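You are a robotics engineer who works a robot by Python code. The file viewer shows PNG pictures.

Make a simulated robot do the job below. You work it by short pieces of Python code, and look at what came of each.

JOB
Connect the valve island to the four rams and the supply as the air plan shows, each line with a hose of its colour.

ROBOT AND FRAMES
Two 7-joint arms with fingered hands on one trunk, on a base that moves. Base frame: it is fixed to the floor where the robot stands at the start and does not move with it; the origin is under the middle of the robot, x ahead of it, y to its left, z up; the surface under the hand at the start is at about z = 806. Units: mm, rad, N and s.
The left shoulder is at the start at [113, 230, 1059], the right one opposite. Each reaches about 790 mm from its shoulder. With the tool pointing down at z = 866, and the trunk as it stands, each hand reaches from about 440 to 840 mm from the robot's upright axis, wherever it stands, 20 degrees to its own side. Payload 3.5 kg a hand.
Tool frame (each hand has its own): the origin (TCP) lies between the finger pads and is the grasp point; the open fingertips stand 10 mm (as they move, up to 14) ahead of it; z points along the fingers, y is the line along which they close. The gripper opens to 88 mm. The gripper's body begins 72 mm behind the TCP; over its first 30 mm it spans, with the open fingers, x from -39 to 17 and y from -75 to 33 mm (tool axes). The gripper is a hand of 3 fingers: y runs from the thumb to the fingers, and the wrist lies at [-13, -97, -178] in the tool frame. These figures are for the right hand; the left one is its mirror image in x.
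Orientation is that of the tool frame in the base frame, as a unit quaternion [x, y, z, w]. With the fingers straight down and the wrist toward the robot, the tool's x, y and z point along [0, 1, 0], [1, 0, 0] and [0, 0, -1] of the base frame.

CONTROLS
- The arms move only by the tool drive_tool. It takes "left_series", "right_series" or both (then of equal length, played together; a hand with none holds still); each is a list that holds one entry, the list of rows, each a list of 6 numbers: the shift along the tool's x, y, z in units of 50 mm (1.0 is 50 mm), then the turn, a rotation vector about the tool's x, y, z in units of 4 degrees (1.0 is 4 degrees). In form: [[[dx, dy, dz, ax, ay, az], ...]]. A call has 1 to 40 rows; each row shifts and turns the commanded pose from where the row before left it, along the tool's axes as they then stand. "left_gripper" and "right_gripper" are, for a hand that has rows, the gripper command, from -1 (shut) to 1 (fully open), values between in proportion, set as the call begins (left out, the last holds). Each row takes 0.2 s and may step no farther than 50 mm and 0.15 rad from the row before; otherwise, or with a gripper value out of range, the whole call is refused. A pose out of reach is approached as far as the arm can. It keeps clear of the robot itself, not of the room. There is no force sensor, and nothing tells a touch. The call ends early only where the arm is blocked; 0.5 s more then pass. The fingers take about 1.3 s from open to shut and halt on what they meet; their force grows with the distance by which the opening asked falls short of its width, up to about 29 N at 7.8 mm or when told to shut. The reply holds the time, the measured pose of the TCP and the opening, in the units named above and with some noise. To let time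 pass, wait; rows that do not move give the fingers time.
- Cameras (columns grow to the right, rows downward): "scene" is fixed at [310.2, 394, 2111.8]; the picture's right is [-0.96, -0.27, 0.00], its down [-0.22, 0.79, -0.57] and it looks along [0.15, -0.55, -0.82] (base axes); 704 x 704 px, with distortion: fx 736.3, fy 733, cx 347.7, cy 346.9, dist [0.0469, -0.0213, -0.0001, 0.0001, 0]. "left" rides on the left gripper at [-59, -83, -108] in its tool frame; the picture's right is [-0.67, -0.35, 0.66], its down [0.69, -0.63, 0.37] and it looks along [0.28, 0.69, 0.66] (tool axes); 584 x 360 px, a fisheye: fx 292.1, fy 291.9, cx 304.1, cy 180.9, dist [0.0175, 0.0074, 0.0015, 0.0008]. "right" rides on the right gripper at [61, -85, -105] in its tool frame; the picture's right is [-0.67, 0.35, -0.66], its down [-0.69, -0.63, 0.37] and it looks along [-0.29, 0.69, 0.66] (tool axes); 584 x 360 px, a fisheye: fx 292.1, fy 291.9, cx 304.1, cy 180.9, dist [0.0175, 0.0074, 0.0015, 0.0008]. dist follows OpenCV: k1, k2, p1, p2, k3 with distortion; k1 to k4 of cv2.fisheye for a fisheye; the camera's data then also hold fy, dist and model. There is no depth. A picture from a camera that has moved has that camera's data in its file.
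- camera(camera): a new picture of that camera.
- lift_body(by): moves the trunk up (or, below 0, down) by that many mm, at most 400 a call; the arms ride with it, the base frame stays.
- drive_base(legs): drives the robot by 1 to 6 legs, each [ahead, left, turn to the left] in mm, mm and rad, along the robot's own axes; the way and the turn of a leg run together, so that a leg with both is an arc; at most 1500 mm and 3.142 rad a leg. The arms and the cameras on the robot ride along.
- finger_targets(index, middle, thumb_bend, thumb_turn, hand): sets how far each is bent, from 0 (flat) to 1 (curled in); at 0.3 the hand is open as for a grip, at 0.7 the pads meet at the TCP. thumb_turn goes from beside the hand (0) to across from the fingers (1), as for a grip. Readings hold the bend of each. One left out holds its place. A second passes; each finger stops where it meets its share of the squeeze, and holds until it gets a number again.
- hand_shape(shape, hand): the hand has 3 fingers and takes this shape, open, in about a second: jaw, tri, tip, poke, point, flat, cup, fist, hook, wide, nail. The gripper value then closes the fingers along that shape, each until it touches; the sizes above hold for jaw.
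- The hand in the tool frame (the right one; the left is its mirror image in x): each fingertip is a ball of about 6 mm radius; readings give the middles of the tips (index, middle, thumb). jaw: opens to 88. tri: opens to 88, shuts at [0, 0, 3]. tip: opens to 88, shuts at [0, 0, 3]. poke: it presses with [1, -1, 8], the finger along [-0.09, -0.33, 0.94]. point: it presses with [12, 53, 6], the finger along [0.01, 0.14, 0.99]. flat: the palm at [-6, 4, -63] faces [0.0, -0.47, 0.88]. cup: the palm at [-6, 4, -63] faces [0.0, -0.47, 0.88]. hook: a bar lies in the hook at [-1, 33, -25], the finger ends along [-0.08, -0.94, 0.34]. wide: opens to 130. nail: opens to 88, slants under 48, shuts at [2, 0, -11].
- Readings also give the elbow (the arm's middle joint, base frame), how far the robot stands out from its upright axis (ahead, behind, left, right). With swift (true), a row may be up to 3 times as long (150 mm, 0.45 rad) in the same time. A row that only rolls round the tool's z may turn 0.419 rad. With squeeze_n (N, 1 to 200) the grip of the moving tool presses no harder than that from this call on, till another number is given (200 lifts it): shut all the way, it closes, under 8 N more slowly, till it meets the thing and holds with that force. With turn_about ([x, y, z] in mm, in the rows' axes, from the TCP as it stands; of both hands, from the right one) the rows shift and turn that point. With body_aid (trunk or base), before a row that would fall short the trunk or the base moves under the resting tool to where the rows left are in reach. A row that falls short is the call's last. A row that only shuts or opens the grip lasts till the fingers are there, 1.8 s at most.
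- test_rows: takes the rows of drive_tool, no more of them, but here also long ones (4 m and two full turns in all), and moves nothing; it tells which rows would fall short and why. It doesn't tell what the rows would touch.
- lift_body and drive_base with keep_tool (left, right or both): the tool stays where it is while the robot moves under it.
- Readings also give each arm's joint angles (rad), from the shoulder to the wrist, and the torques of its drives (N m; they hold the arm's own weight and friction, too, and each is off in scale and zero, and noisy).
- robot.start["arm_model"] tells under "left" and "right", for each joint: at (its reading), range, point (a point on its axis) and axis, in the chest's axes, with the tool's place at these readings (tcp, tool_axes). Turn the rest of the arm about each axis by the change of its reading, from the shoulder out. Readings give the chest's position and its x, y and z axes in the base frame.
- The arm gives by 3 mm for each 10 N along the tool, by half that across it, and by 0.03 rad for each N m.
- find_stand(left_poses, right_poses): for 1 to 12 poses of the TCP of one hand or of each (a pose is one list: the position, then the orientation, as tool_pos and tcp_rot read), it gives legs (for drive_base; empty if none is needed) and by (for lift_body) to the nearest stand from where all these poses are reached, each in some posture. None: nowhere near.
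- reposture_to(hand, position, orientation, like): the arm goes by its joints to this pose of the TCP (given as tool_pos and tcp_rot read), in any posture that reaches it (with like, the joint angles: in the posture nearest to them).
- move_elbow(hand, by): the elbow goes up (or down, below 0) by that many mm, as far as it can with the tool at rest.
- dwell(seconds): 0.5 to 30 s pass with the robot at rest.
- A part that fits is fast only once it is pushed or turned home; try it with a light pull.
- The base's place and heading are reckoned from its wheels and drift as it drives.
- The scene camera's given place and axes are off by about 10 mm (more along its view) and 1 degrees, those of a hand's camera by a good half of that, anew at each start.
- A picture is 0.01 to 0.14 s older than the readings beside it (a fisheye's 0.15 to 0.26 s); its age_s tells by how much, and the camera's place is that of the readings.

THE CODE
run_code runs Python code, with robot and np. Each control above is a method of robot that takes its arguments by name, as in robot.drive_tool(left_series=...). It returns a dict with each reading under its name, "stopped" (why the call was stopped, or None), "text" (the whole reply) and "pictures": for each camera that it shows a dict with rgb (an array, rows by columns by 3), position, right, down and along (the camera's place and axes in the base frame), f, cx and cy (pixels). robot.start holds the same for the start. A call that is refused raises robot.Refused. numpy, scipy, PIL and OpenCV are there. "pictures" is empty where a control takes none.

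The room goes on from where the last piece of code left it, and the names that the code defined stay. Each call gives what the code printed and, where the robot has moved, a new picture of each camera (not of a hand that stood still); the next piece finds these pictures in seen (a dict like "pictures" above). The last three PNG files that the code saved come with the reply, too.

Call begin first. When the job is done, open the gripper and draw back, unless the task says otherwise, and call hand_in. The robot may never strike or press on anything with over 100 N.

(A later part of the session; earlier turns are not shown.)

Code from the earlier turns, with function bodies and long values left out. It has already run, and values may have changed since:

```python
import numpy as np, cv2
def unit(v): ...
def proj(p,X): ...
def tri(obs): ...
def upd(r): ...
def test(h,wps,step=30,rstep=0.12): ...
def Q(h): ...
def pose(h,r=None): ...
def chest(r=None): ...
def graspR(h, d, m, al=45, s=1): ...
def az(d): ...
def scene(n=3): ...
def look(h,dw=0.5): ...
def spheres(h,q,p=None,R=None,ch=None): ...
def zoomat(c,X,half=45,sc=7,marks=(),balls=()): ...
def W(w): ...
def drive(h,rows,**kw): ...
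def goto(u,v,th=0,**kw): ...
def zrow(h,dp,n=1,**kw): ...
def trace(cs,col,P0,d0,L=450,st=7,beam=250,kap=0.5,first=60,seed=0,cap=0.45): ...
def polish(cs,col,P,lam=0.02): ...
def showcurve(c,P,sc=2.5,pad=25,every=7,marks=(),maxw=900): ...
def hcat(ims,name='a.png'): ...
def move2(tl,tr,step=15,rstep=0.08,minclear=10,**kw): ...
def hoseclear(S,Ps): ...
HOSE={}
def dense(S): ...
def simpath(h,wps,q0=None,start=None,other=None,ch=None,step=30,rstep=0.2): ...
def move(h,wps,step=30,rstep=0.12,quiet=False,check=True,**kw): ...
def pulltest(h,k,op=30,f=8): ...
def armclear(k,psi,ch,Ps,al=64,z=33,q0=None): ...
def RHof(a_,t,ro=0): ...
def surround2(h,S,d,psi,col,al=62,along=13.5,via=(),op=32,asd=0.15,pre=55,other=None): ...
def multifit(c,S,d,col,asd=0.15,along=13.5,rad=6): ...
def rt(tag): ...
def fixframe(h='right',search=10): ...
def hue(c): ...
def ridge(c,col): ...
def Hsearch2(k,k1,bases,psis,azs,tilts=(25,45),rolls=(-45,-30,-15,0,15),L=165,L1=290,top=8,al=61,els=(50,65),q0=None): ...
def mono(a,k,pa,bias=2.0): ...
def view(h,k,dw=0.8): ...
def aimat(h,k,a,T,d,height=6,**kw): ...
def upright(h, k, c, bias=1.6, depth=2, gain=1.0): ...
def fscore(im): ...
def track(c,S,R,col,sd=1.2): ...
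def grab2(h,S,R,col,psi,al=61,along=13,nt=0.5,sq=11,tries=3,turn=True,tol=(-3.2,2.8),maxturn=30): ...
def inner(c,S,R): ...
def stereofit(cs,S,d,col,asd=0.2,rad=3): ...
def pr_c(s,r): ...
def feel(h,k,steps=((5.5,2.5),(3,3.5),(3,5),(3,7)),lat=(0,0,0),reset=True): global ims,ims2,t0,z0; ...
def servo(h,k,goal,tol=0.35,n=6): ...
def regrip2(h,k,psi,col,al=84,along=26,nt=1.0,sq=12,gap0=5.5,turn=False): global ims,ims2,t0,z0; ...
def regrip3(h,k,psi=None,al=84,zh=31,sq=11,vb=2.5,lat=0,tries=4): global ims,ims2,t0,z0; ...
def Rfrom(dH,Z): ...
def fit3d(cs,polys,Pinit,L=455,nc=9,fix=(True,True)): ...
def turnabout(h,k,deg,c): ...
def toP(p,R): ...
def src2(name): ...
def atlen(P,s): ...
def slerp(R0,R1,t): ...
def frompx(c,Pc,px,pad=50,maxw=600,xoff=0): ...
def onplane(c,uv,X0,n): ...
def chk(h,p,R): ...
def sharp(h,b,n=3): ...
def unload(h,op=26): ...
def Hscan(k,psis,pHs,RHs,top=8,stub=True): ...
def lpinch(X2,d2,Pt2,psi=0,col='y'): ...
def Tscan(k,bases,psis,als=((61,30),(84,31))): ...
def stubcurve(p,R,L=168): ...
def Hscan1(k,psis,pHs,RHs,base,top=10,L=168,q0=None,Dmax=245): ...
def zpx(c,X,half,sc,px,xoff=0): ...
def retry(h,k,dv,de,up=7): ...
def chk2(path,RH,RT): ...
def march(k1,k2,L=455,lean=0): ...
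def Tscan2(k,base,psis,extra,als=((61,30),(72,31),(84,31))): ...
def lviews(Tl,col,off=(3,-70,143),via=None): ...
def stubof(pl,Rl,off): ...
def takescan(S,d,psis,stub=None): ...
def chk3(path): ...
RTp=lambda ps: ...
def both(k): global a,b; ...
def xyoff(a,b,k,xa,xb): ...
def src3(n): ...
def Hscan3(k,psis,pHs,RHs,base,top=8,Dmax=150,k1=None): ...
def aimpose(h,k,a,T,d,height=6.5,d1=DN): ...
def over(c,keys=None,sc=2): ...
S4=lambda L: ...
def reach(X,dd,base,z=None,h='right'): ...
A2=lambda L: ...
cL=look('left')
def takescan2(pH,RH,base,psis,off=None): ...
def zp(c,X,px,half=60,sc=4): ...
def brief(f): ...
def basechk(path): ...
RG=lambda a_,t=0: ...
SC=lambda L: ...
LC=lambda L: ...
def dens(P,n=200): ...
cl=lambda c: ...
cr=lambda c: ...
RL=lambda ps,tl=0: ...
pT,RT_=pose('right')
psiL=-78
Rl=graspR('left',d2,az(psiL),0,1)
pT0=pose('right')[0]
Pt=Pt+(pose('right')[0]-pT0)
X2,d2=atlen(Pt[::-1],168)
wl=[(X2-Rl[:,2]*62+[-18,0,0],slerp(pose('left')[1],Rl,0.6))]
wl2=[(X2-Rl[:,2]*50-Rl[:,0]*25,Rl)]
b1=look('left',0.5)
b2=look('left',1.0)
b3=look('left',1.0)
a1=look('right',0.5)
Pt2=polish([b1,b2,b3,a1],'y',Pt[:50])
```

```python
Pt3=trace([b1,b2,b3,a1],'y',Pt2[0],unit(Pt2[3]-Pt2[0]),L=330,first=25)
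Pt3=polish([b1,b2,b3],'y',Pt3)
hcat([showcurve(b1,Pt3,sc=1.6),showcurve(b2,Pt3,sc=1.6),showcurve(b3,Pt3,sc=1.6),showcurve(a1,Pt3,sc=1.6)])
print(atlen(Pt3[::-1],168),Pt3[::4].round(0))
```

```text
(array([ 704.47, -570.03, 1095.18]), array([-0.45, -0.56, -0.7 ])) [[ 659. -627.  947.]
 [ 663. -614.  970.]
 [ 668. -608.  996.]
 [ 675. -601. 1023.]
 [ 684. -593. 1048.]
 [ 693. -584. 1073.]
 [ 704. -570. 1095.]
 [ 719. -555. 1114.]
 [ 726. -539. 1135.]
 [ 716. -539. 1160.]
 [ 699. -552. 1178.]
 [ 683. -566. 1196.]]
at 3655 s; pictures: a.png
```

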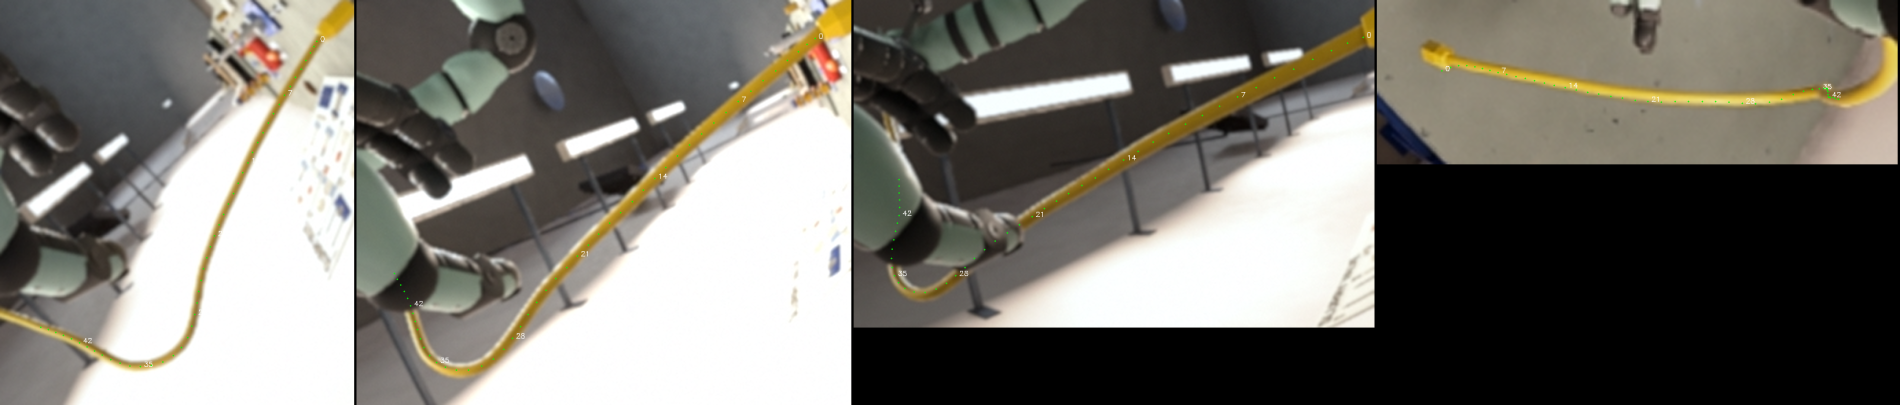

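```python
X2,d2=atlen(Pt3[::-1],168)
for ps in (-78,-85,-92):
    Rl=graspR('left',d2,az(ps),0,1); print(ps,simpath('left',[(X2-Rl[:,2]*37,Rl),(X2,Rl)]))
psiL=-85
im=lpinch(X2,d2,Pt3,psiL,'y'); hcat([im])
```

```text
-78 {'err': 0.0, 'margin': 0.8, 'env': 80.42, 'other': 190.94, 'hose': 82.62, 'q': array([ 1.4 ,  0.51, -1.54,  0.84,  0.32,  1.82, -0.79])}
-85 {'err': 0.03, 'margin': 0.48, 'env': 78.36, 'other': 194.02, 'hose': 84.57, 'q': array([ 1.39,  0.35, -1.47,  0.52,  0.09,  2.1 , -0.8 ])}
-92 {'err': 40.74, 'margin': 0.03, 'env': 74.65, 'other': 197.78, 'hose': 83.96, 'q': array([ 1.43,  0.1 , -0.9 ,  0.06, -0.72,  2.56, -0.9 ])}
left at [ 689.99 -539.81 1080.6 ] err [-0.89  0.81  1.83] rot 0.3 w 38.9 margin 0.72
left at [ 703.55 -567.52 1094.2 ] err [ 0.39  0.59 -0.75] rot 0.2 w 29.4 margin 0.53
[[-21.7  -1.7   2.4]
 [-14.6  -0.8   3.1]
 [ -7.4  -0.2   3.1]
 [ -0.4   0.    3. ]
 [  6.6  -0.2   3.1]
 [ 13.6  -0.7   3.2]]
at 3661 s; pictures: scene, left, a.png
```

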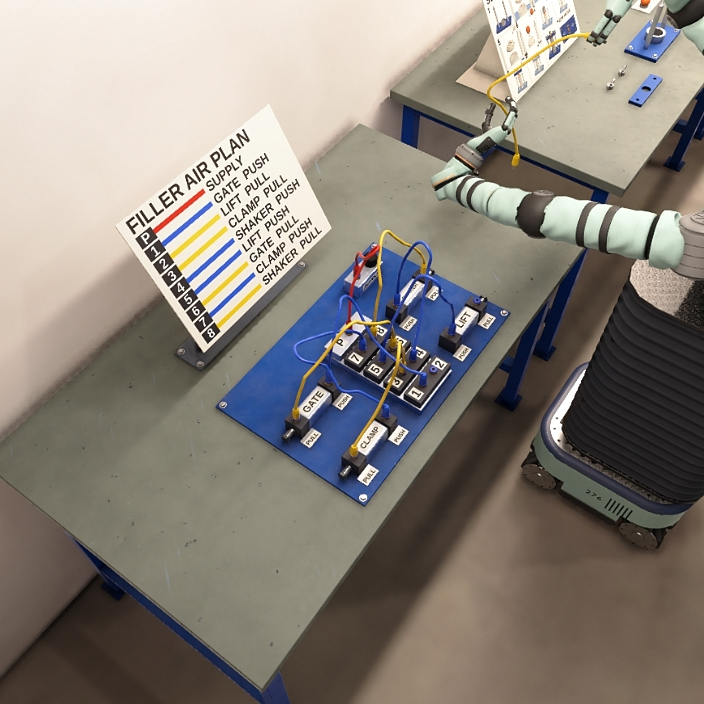

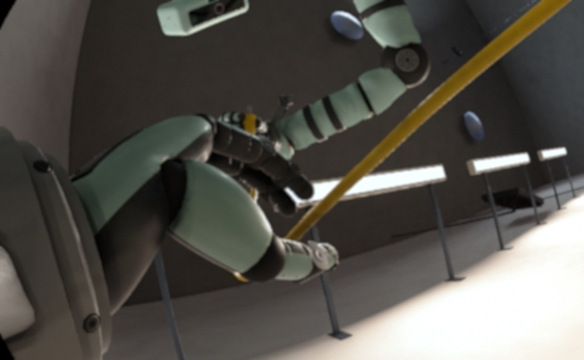

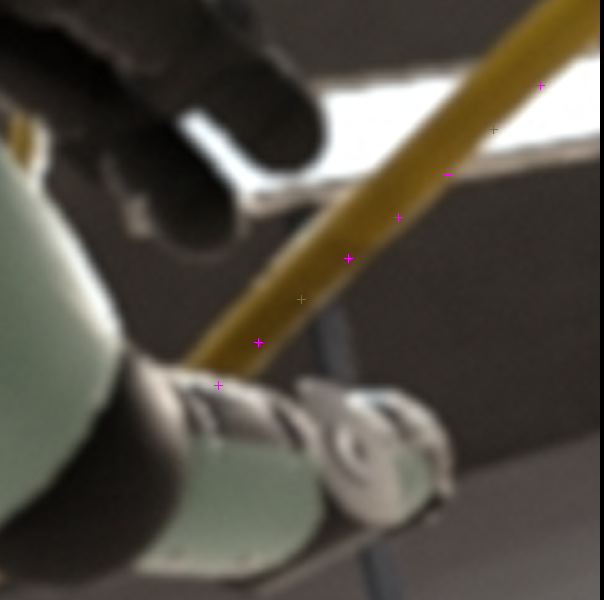

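```python
b4=look('left',1.0); a1=look('right',0.5); p,R=pose('left')
move('left',[(p-R[:,2]*22-R[:,1]*22,R)],step=8); b5=look('left',1.0)
move('left',[(p-R[:,2]*26+R[:,1]*20,R)],step=8); b6=look('left',1.0)
Pt4=polish([b4,b5,b6,b3],'y',Pt3[:34]); Pt4=polish([b4,b5,b6],'y',Pt4)
X3,d3=atlen(Pt4[::-1],168); print(X2,X3,d2,d3)
hcat([zoomat(c_,X3,60,4,marks=list(Pt4[16:30])) for c_ in (b4,b5,b6)])
```

```text
Traceback (most recent call last):
  File "code671", line 2, in <module>
    move('left',[(p-R[:,2]*22-R[:,1]*22,R)],step=8); b5=look('left',1.0)
    ~~~~^^^^^^^^^^^^^^^^^^^^^^^^^^^^^^^^^^^^^^^^^^^
Halt: test: left hand would fall short: row 2 (row 2: the arm is stretched; short by 11.0 mm and 0.0 rad; the last pose is in reach with the trunk moved by -100.0 mm; with body_aid the robot looks for a place from which the rows are in reach)
left fingertips at the last pose, as now bent (base frame): [[364.0, -1036.0, 1081.0], [372.0, -1031.0, 1091.0], [402.0, -1043.0, 1061.0]]
at 3663 s; pictures: scene
```

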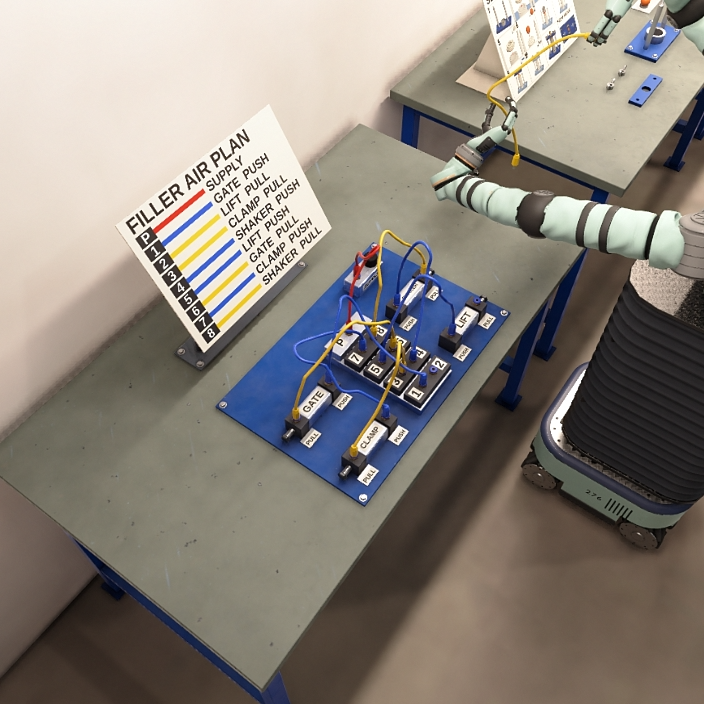

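```python
move('left',[(p-R[:,2]*32,R)],step=8); b5=look('left',1.0)
move('left',[(p-R[:,2]*32+R[:,1]*35,R)],step=8); b6=look('left',1.0)
Pt4=polish([b4,b5,b6,b3],'y',Pt3[:34]); Pt4=polish([b4,b5,b6],'y',Pt4)
X3,d3=atlen(Pt4[::-1],168); print(X2,X3,d2,d3,(X3-X2)@R)
hcat([zoomat(c_,X3,60,4,marks=list(Pt4[16:30])) for c_ in (b4,b5,b6,b3)])
```

```text
left at [ 691.36 -542.07 1080.8 ] err [-0.54 -1.25  0.41] rot 0.2 w 29.4 margin 0.68
left at [ 664.81 -542.09 1101.5 ] err [1.34 1.16 0.84] rot 0.1 w 29.4 margin 0.86
[ 704.47 -570.03 1095.18] [ 703.85 -568.95 1095.09] [-0.45 -0.56 -0.7 ] [-0.46 -0.42 -0.78] [ 0.27  0.37 -1.16]
at 3668 s; pictures: scene, left, a.png
```

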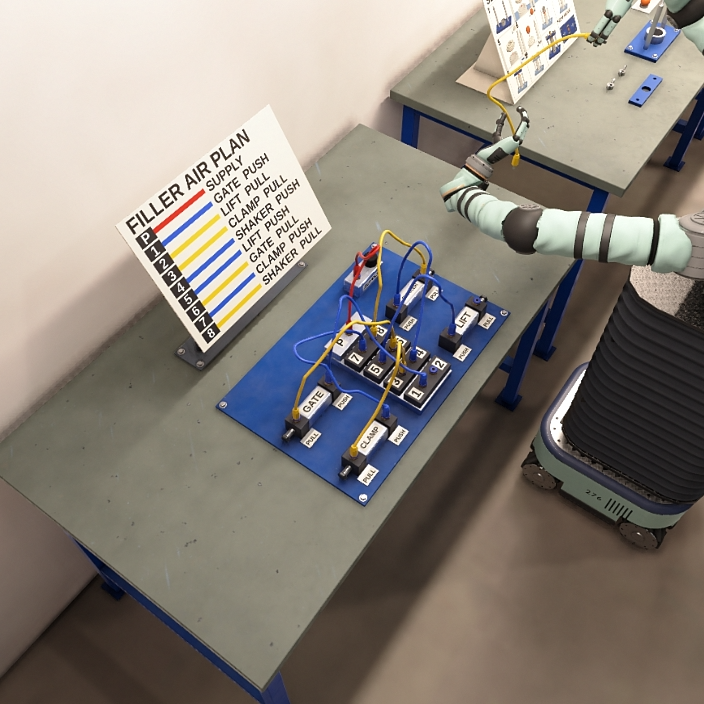

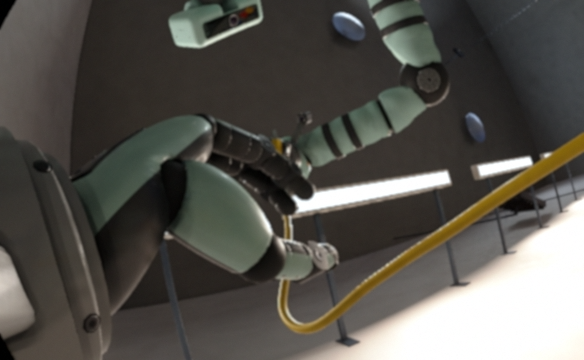

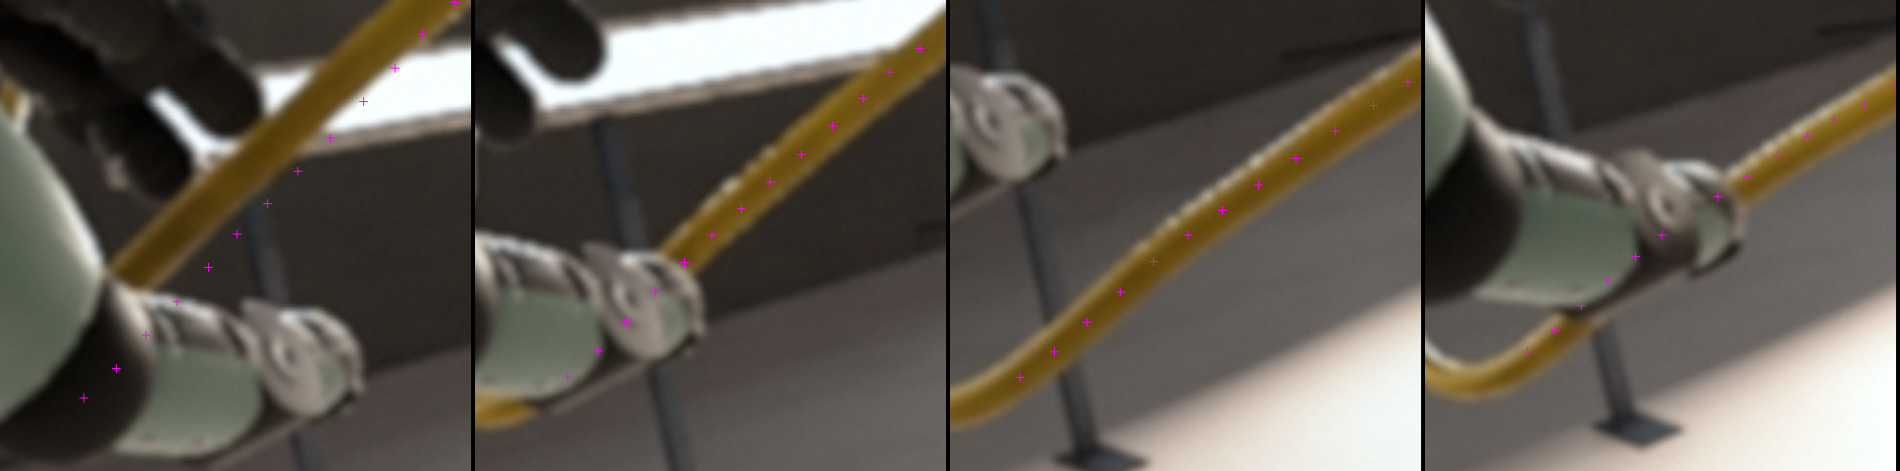

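```python
L=[look('left',0.5) for i in range(6)]
hcat([zoomat(c_,X3,40,3.5,marks=list(Pt4[16:30])) for c_ in L])
print(b4['fp'],b4['tp'],b4['fp']-b4['tp'],b5['fp']-b5['tp'],b6['fp']-b6['tp'])
print(((Pt3[22:44:2]-p)@R).round(0))
```

```text
[ 703.39 -567.42 1094.06] [ 703.86 -567.2  1094.1 ] [-0.47 -0.22 -0.04] [-0.47  0.52 -0.1 ] [-0.96 -0.12 -0.21]
[[-15.  -0.   3.]
 [ -1.   0.   3.]
 [ 13.  -0.   3.]
 [ 27.  -2.   4.]
 [ 41.  -1.   4.]
 [ 54.   4.   3.]
 [ 63.  14.   4.]
 [ 67.  26.   9.]
 [ 67.  39.  15.]
 [ 65.  51.  21.]
 [ 63.  63.  28.]]
at 3671 s; pictures: scene, a.png
```

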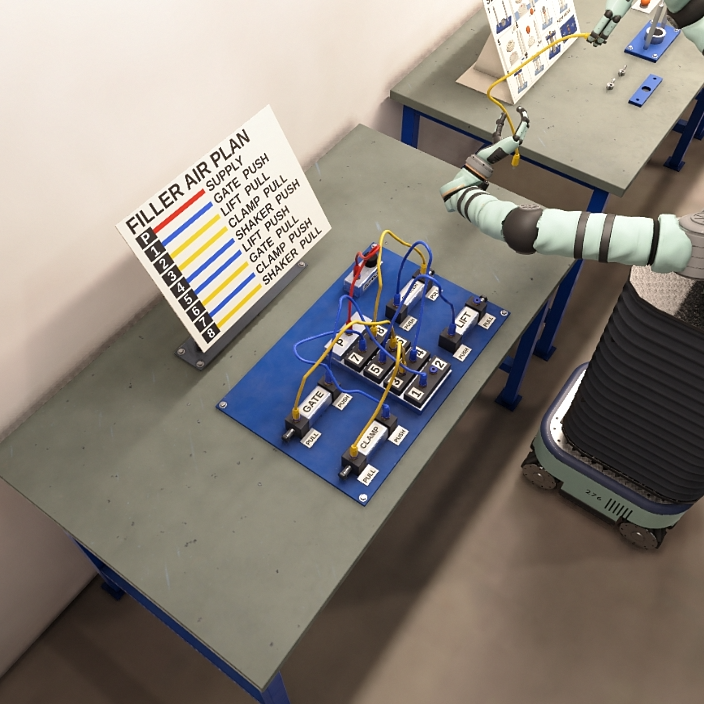

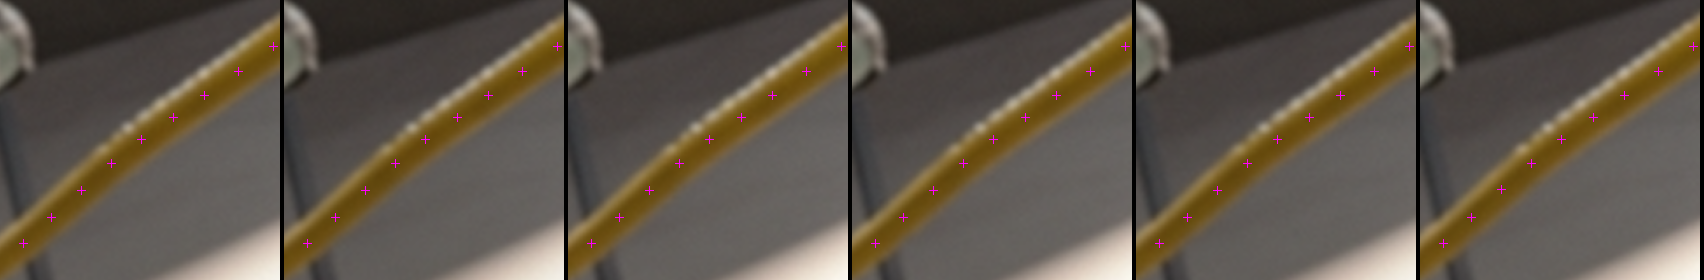

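```python
X2=(X2+X3)/2; d2=unit(d2+d3); psiL=-76; Rl=graspR('left',d2,az(psiL),0,1)
move('left',[(X2-Rl[:,2]*40,Rl)],step=8)
im=lpinch(X2,d2,Pt3,psiL,'y'); L=[look('left',0.7) for i in range(2)]
hcat([im]+[zoomat(c_,X2,60,5,marks=list(Pt3[19:27])) for c_ in L]); print(pose('right')[0],chest()[0])
```

```text
left at [ 685.25 -536.23 1084.3 ] err [-1.33 -0.71  0.89] rot 0.5 w 29.4 margin 0.79
left at [ 688.35 -538.28 1083.  ] err [ 0.45 -0.47 -1.55] rot 0.2 w 29.4 margin 0.79
left at [ 703.57 -568.16 1093.9 ] err [ 0.14 -0.45 -0.81] rot 0.2 w 29.4 margin 0.81
[[-20.8  -0.6   4.1]
 [-13.6   0.1   4.1]
 [ -6.4   0.5   3.5]
 [  0.6   0.5   2.8]
 [  7.6   0.    2.4]
 [ 14.5  -0.8   2. ]]
[ 553.26 -607.16 1288.2 ] [ 120.67 -566.29 1156.8 ]
at 3682 s; pictures: scene, left, a.png
```

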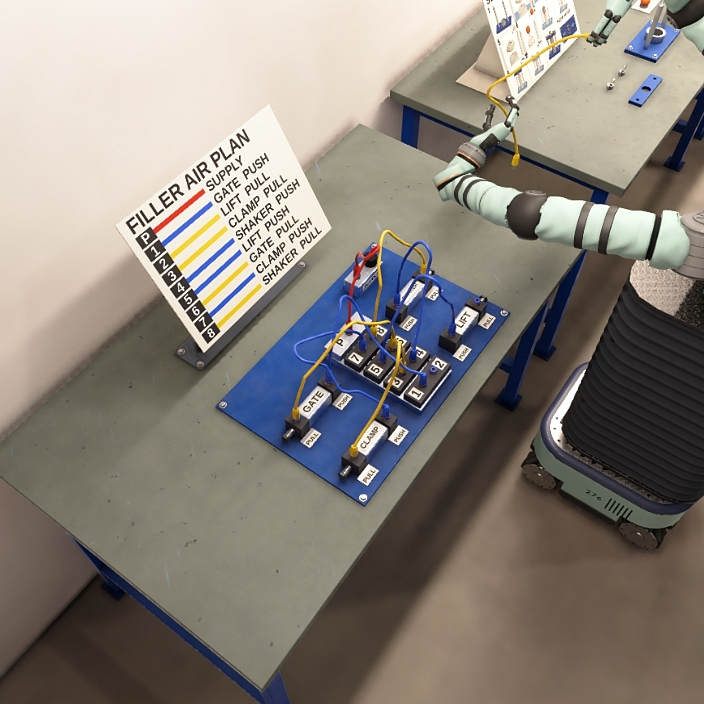

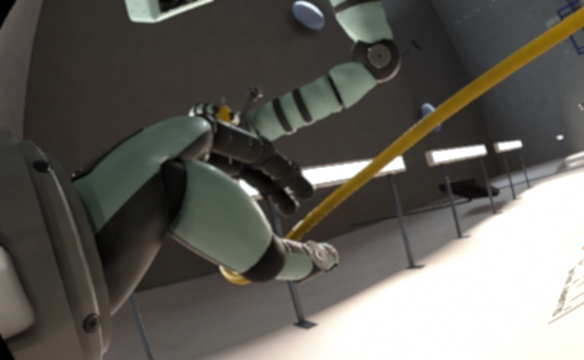

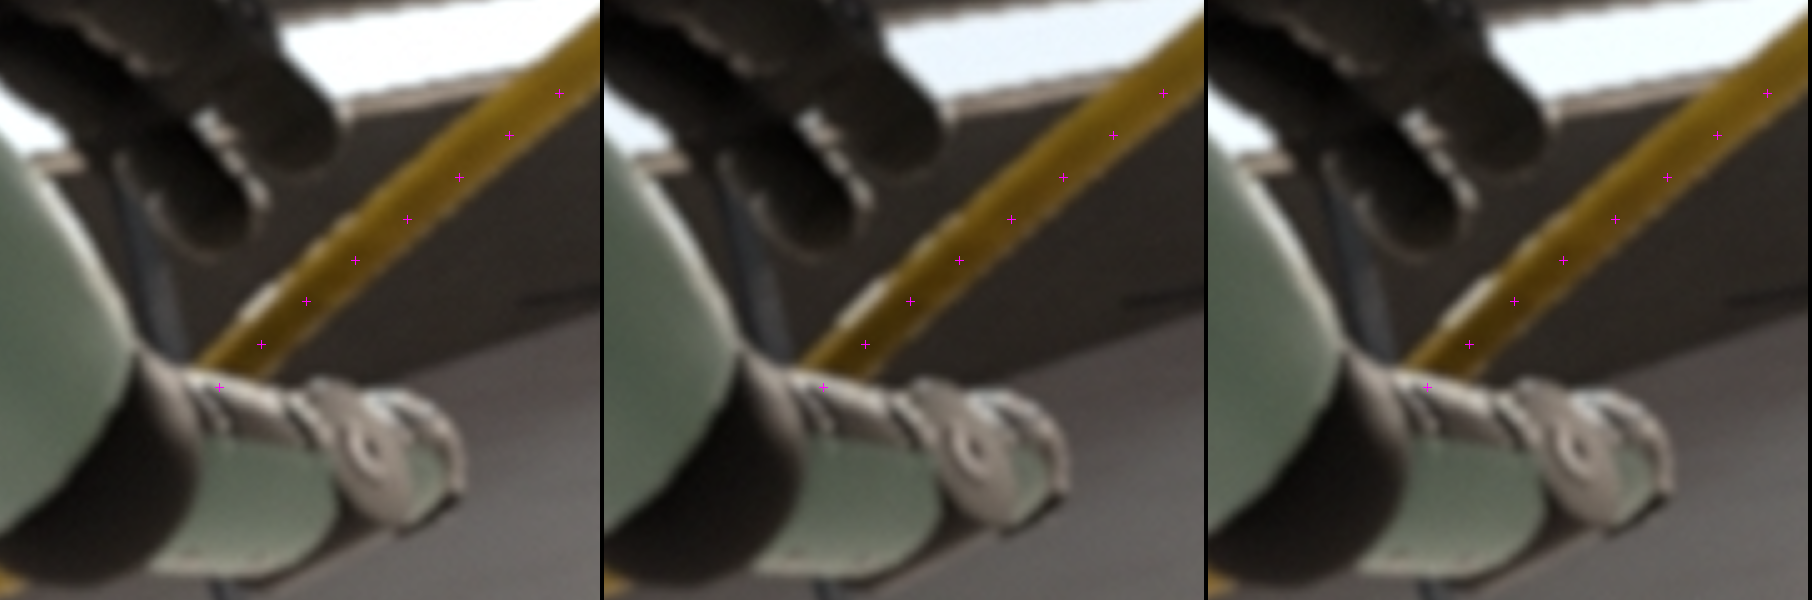

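```python
zrow('left',pose('left')[1][:,2]*0.9,1)
drive('left',[[0]*6],grip=-1,squeeze_n=8); b=look('left',1.0); t=b['tips']; print(t.ravel(),(t[0,1]+t[1,1])/2-t[2,1])
hcat([zoomat(b,b['fp'],60,6)])
```

```text
[-8.4  4.1  4.3  5.9  3.6  4.4  0.8 -7.9  3.8] 11.75
at 3686 s; pictures: scene, left, a.png
```

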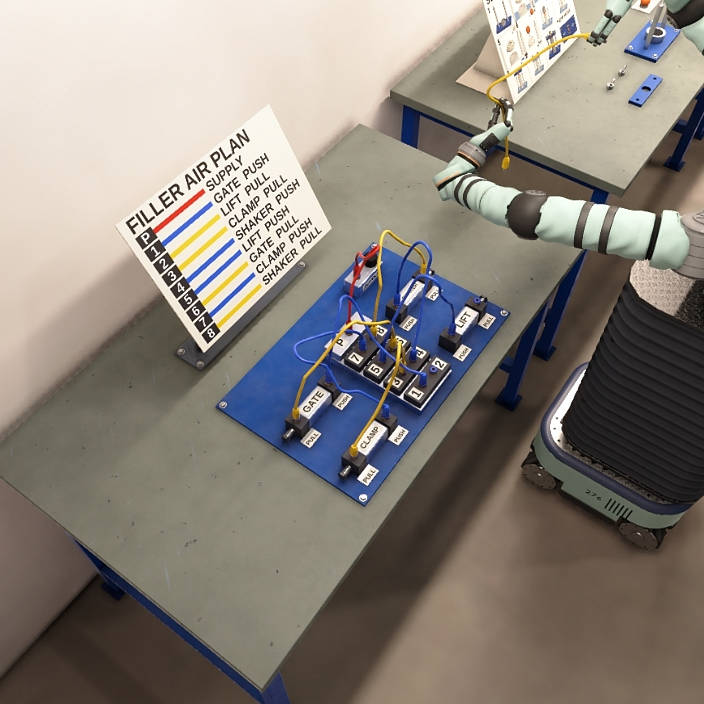

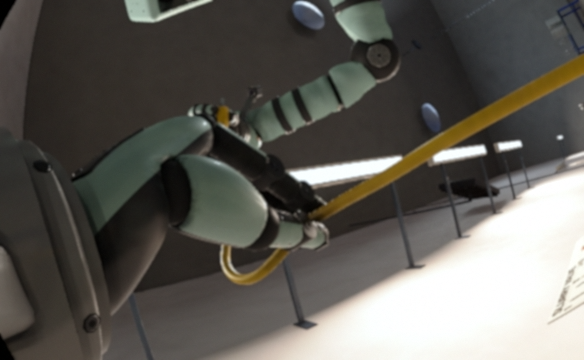

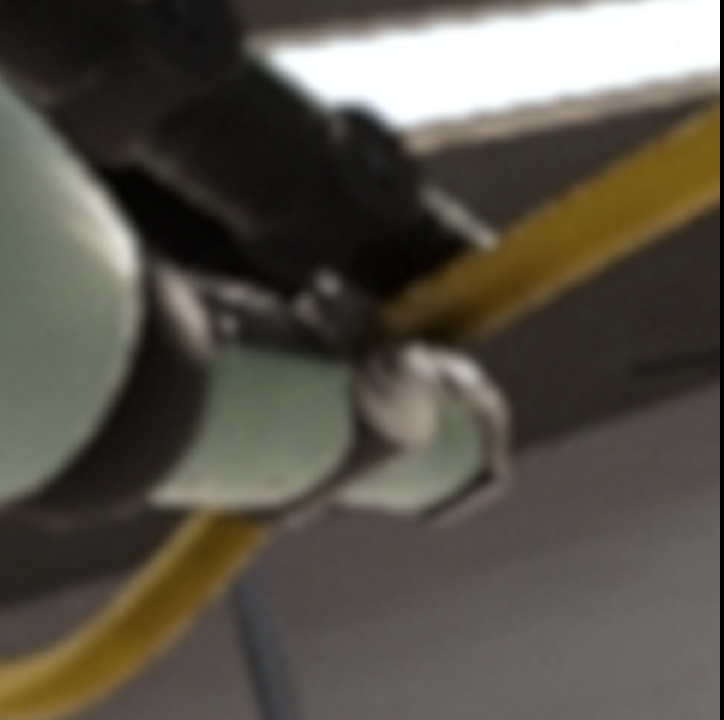

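```python
T_=np.mean([look('left',0.5)['tips'] for i in range(5)],axis=0); print(T_.round(1),(T_[0,1]+T_[1,1])/2-T_[2,1])
p,R=pose('left'); i0=zoomat(b,b['fp'],60,4)
move('left',[(p-R[:,2]*25+R[:,1]*10,R)],step=6); b=look('left',0.8); print(b['tips'].ravel())
hcat([i0,zoomat(b,b['fp'],60,4),zoomat(cL,cL['fp'],60,4)]); print(cL['tips'].ravel())
```

```text
[[-8.4  4.1  4.3]
 [ 5.9  3.6  4.4]
 [ 0.8 -7.9  3.8]] 11.75
left at [ 683.99 -548.11 1093.5 ] err [-0.24  0.74 -0.15] rot 0.2 w 0.3 margin 0.82
[-8.4  4.1  4.3  7.5  3.1  4.   0.8 -7.9  3.8]
[-8.4  5.4  4.   8.   3.1  3.8  0.  -9.9  4.1]
at 3691 s; pictures: scene, left, a.png
```

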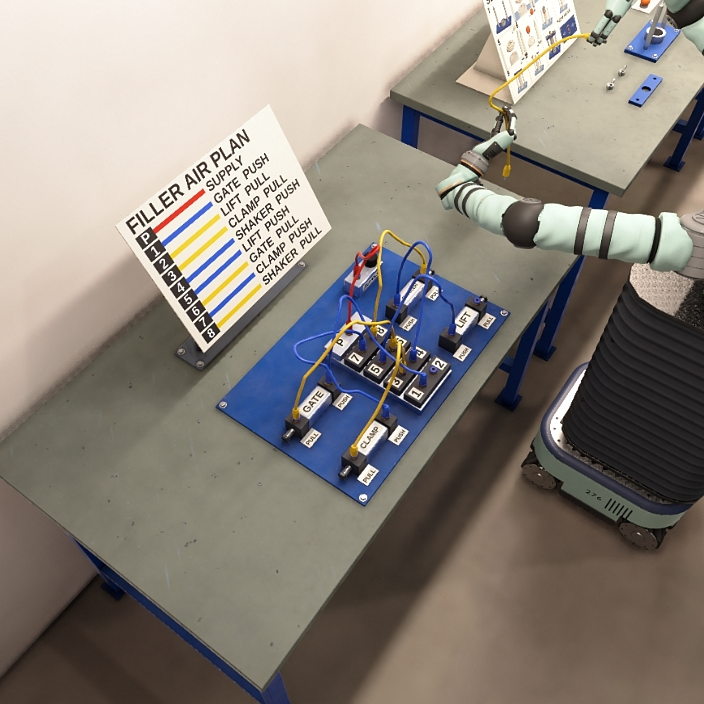

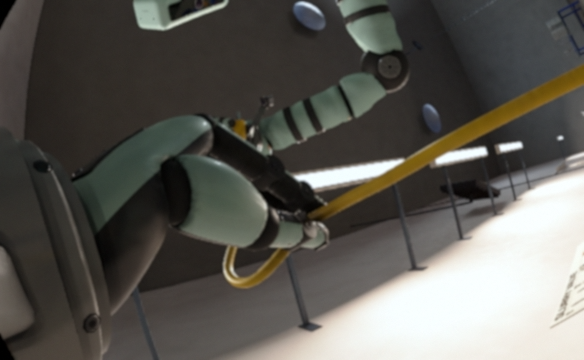

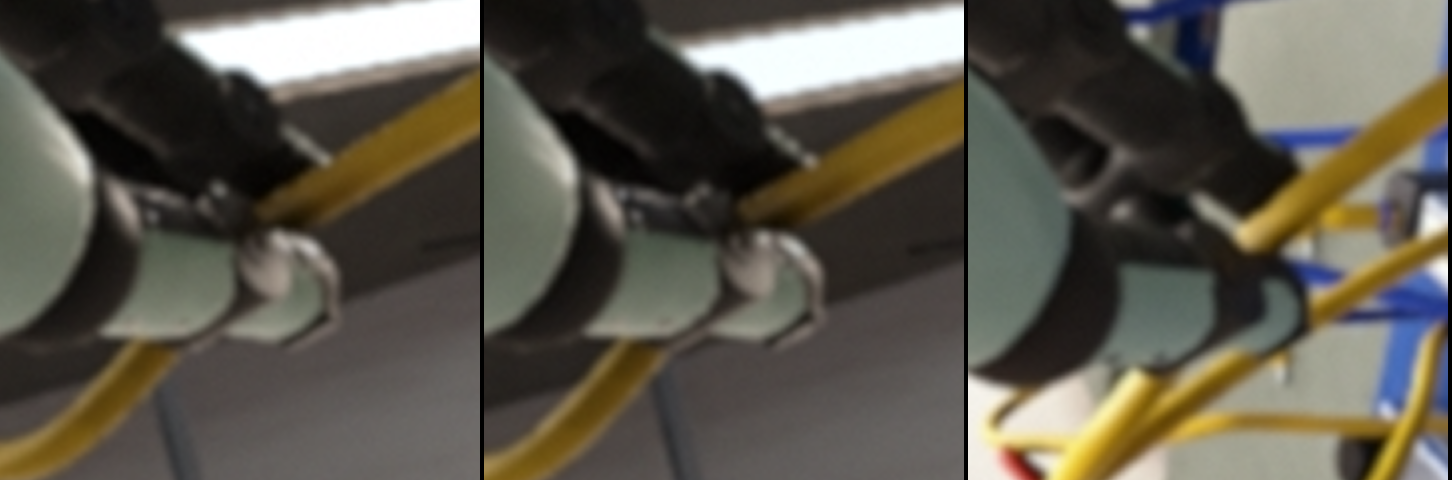

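```python
p,R=pose('left'); b0=b; s0=scene(1); a0=look('right',0.5)
move('left',[(p+R[:,0]*30,R)],step=6); b=look('left',1.2); s1=scene(1); a1=look('right',0.5)
print(b['tips'].ravel())
cr2=lambda c:cv2.resize(c['rgb'][60:200,460:560],None,fx=4,fy=4,interpolation=cv2.INTER_CUBIC)
hcat([cr2(s0),cr2(s1)]); hcat([b0['rgb'],b['rgb']],'b.png')
Ttest=p+[-45,-45,-148]; print(proj(s0,Ttest),proj(s0,Ttest+R[:,0]*30))
```

```text
left at [ 698.   -534.39 1116.1 ] err [ 0.12 -0.73  0.41] rot 0.1 w 0.3 margin 0.79
[-8.4  4.1  4.3  7.5  3.1  4.   0.8 -7.9  3.8]
[[512.41 161.95]] [[506.01 155.69]]
at 3695 s; pictures: scene, left, a.png, b.png
```

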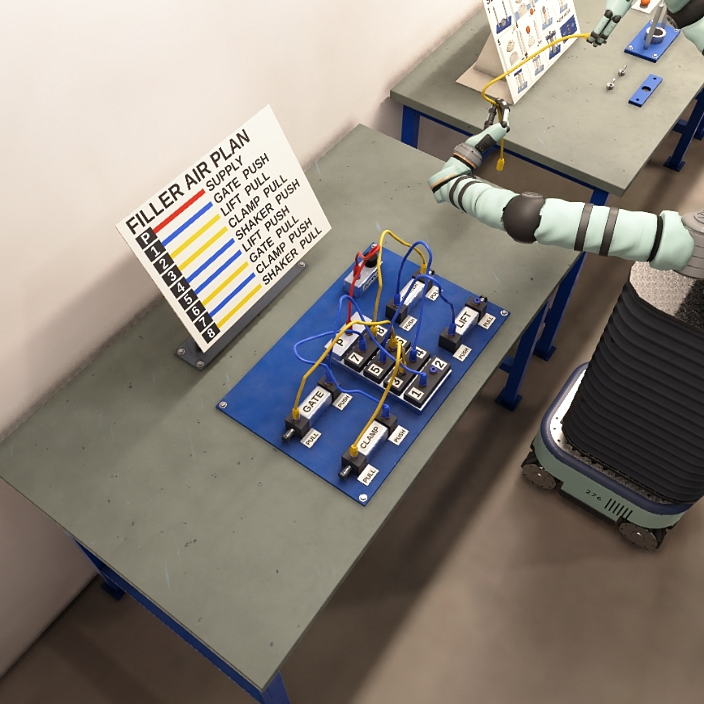

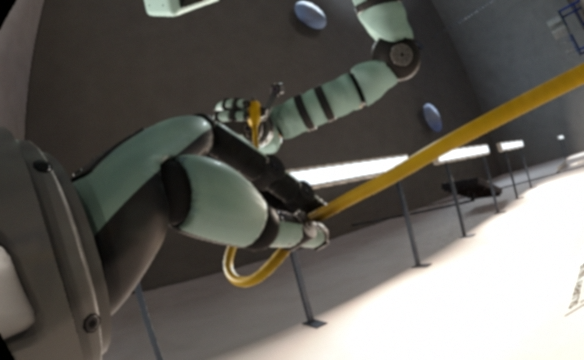

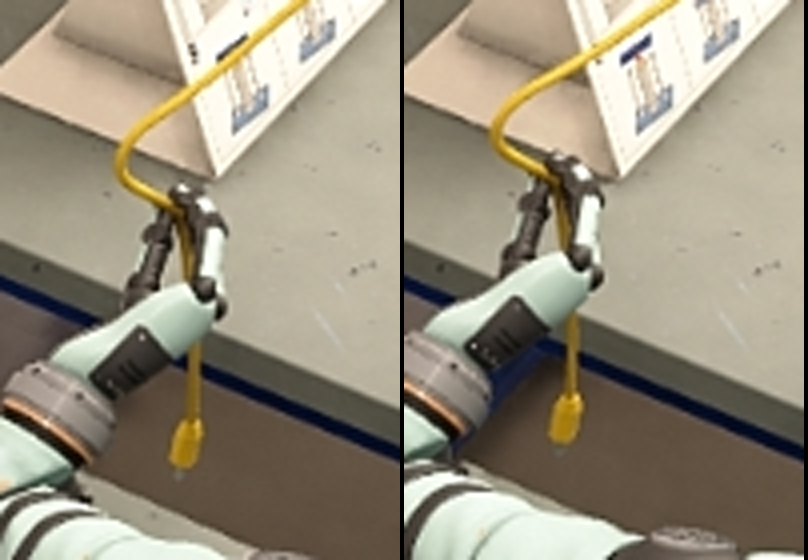

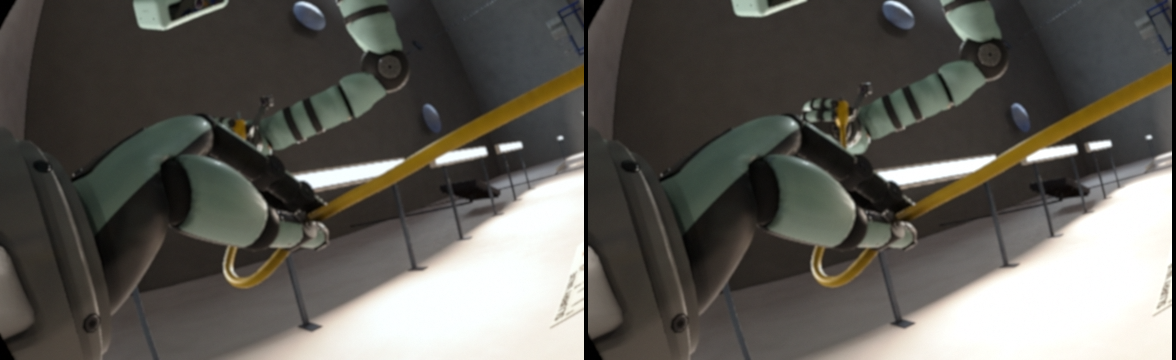

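```python
pl,Rl=pose('left'); pr,Rr=pose('right')
RHe=RHof(135,32,-30); pHe=np.array([680,-480,1160.]); RTe=RG(205,-48); pTe=np.array([625,-625,1075.])
offS=az(135)*88+[0,0,-136]
path=[(pl+(pHe-pl)*t,slerp(Rl,RHe,t),pr+(pTe-pr)*t+np.array([-20,-45,0])*np.sin(np.pi*t),slerp(Rr,RTe,t)) for t in (0,0.25,0.5,0.75,1)]
chk3(path); print(RHe)
```

```text
[ 698.28 -534.29 1116.2 ] [ 553. -607. 1288.] e 0 0 m 0.94 0.38 other 178 (88, '8') (489, '4') D 248 stub 219
[ 693.71 -520.71 1127.15] [ 557. -643. 1235.] e 0 0 m 1.15 0.49 other 147 (72, '4') (497, '8') D 221 stub 191
[ 689.14 -507.14 1138.1 ] [ 569. -661. 1182.] e 0 0 m 1.00 0.55 other 130 (127, '4') (481, '8') D 204 stub 175
[ 684.57 -493.57 1149.05] [ 593. -652. 1128.] e 0 0 m 0.95 0.52 other 110 (197, '4') (445, '8') D 183 stub 157
[ 680. -480. 1160.] [ 625. -625. 1075.] e 0 0 m 0.88 0.58 other 99 (244, '4') (395, '8') D 170 stub 143
[[ 0.6  -0.43  0.68]
 [-0.6  -0.8   0.03]
 [ 0.53 -0.42 -0.73]]
at 3695 s; pictures: none, as the robot has not moved
```

```python
for w in path[1:]:
    move2((w[0],w[1]),(w[2],w[3]),step=8,rstep=0.06)
a1=look('right',1.0); b1=look('left',0.5); print(a1['tips'].ravel(),b1['tips'].ravel())
s1=scene(2); hcat([cv2.resize(s1['rgb'][40:260,420:660],None,fx=4,fy=4,interpolation=cv2.INTER_CUBIC)])
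```

```text
move2 clear 147 120 [ 0.42 -0.92 -0.75] [ 1.49 -1.91 -0.5 ]
move2 clear 130 183 [-0.88 -0.36  0.5 ] [0.38 1.39 1.9 ]
move2 clear 110 220 [ 0.44  0.33 -0.05] [-1.31  1.23 -1.3 ]
move2 clear 99 252 [-0.27  1.01  1.1 ] [-0.17 -1.52  2.4 ]
[  8.    9.3   3.2  -6.8   8.5   3.5  -0.4 -12.4   2.3] [-8.3  4.   4.   7.5  3.1  4.  -1.7 -7.6  4.2]
at 3707 s; pictures: scene, right, left, a.png
```

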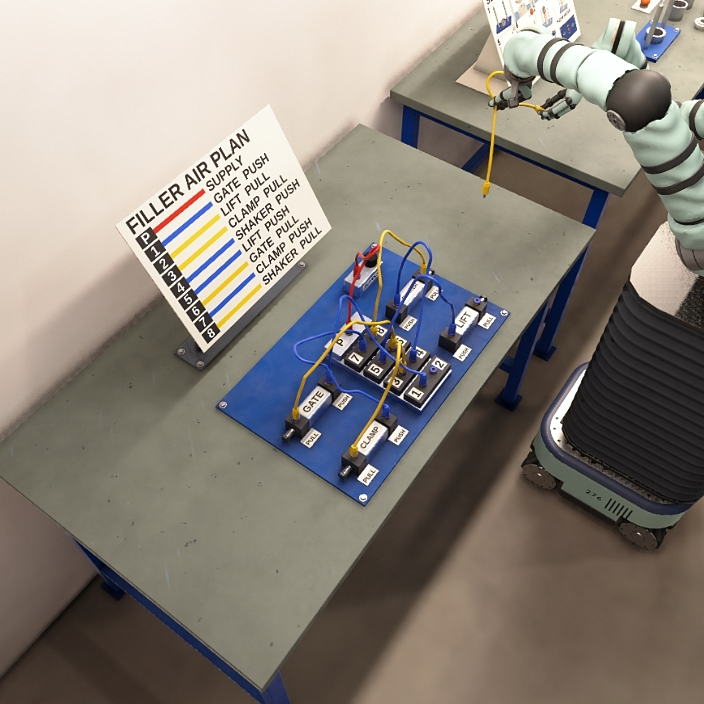

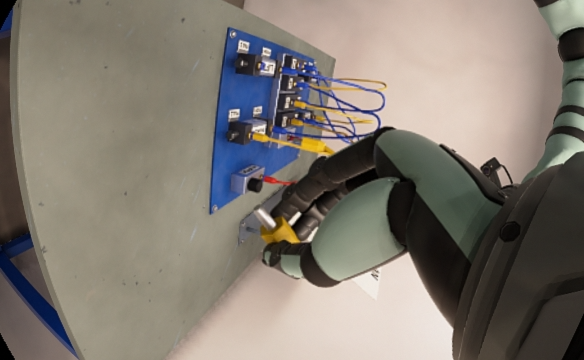

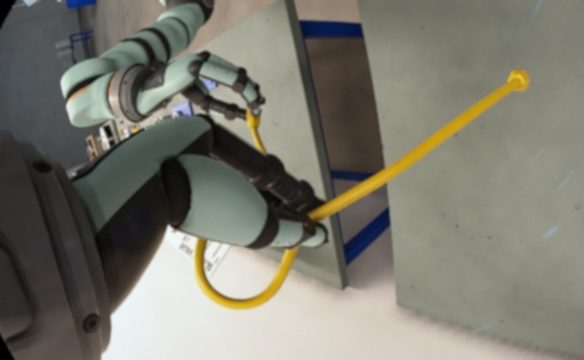

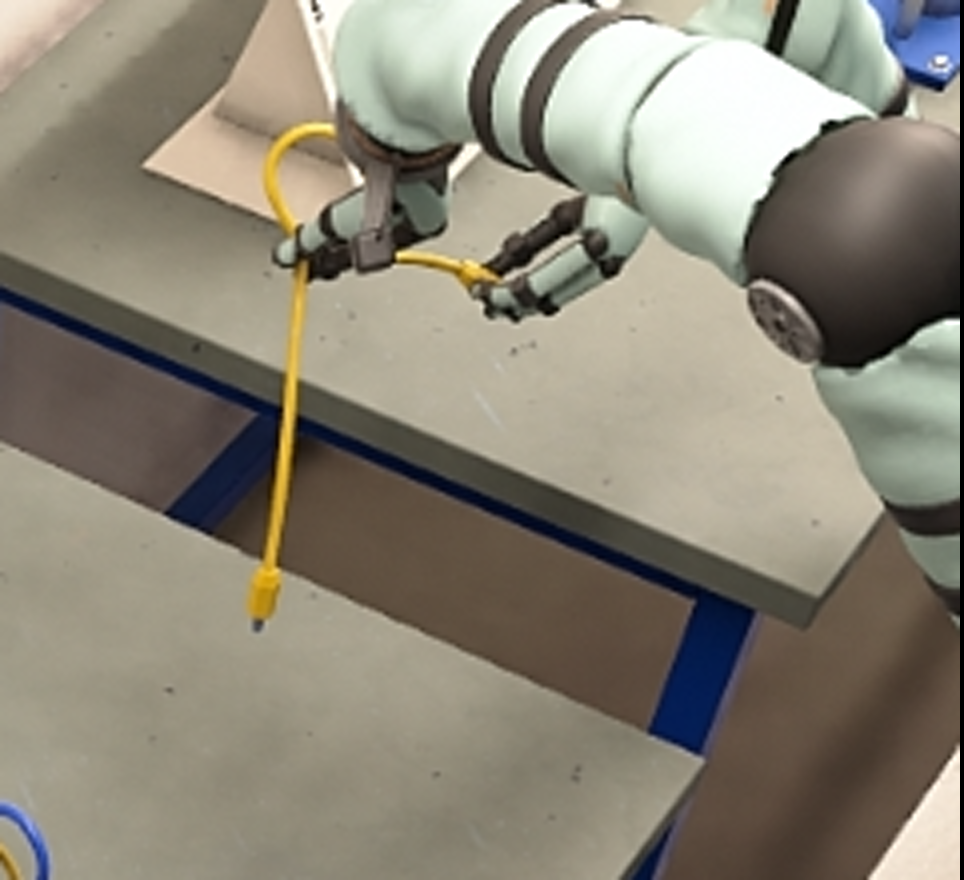

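```python
basechk([(100,-470)])
goto(100,-470)
pl,Rl=pose('left'); pr,Rr=pose('right')
w=(pl+[-20,-115,-135],RG(205,-58)); print(simpath('right',[w]))
move('right',[w],step=8)
drive('right',[[0]*6]*3,grip=W(40),squeeze_n=200); upd(robot.dwell(seconds=1.5))
p,R=pose('right'); move('right',[(p-R[:,2]*50,R)],step=10)
a1=look('right',2.0); b1=look('left',0.5); s1=scene(1); print(b1['tips'].ravel(),pose('left')[0])
```

```text
(100, -470) [((200, '4'), 254), ((316, '8'), 187)]
base (array([ 100.07, -477.21]), np.float64(0.25958931087173365)) None
{'err': 0.0, 'margin': 0.62, 'env': 139.69, 'other': 99.39, 'hose': 264.86, 'q': array([ 0.79,  0.29, -0.15,  1.83,  1.56, -1.59, -1.14])}
right at [ 653.7  -507.18 1023.1 ] err [-0.22  0.24 -2.4 ] rot 0.3 w 9.9 margin 0.62
right at [ 614.26 -523.91 1051.4 ] err [-0.94  2.3  -0.11] rot 0.1 w 39.8 margin 0.49
[-7.9  4.4  3.9  7.5  3.1  4.  -1.1 -5.6  3.8] [ 673.13 -394.31 1160.5 ]
at 3721 s; pictures: scene, right, left
```

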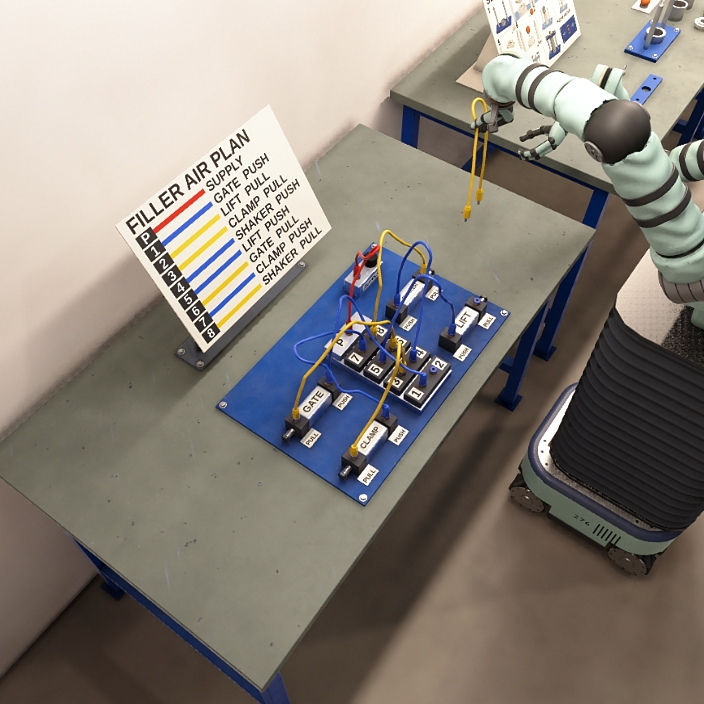

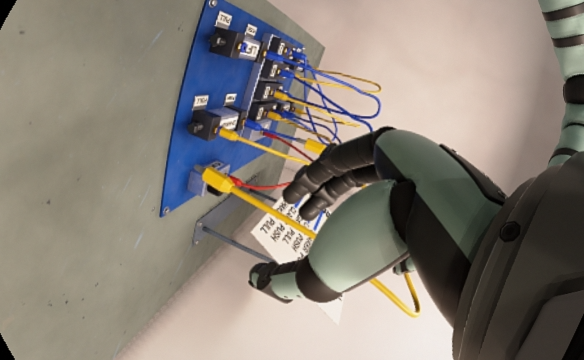

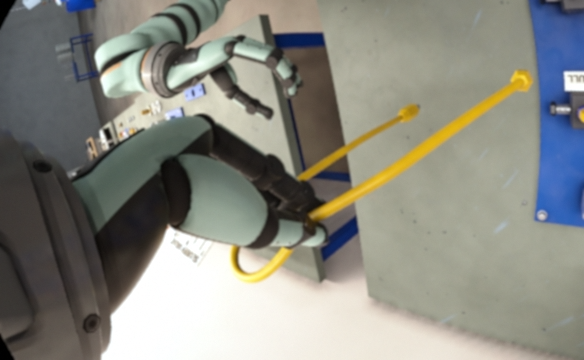

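```python
oL=tri([(a1,(232,187)),(b1,(400,117)),(s1,(481,188))]); oS=tri([(b1,(516,84)),(s1,(468,206)),(a1,(326,151))]); print(oL,oS)
pl,Rl=pose('left'); print((oL[0]-pl).round(0),(oS[0]-pl).round(0))
b2=look('left',3.0); print(b2['tips'].ravel())
hcat([zoomat(b1,b1['fp'],60,4),zoomat(b2,b2['fp'],60,4),zoomat(a1,pl,40,6)])
```

```text
(array([ 652.16, -428.73,  979.07]), array([ 0.11, -0.08, -1.64, -2.02, -5.73,  0.06])) (array([ 619.75, -305.83, 1038.29]), array([-0.59, -1.6 , -4.3 , -0.18,  0.06,  0.96]))
[ -21.  -34. -181.] [ -53.   88. -122.]
[-7.9  4.4  3.9  7.5  3.1  4.  -1.1 -5.6  3.8]
at 3724 s; pictures: scene, a.png
```

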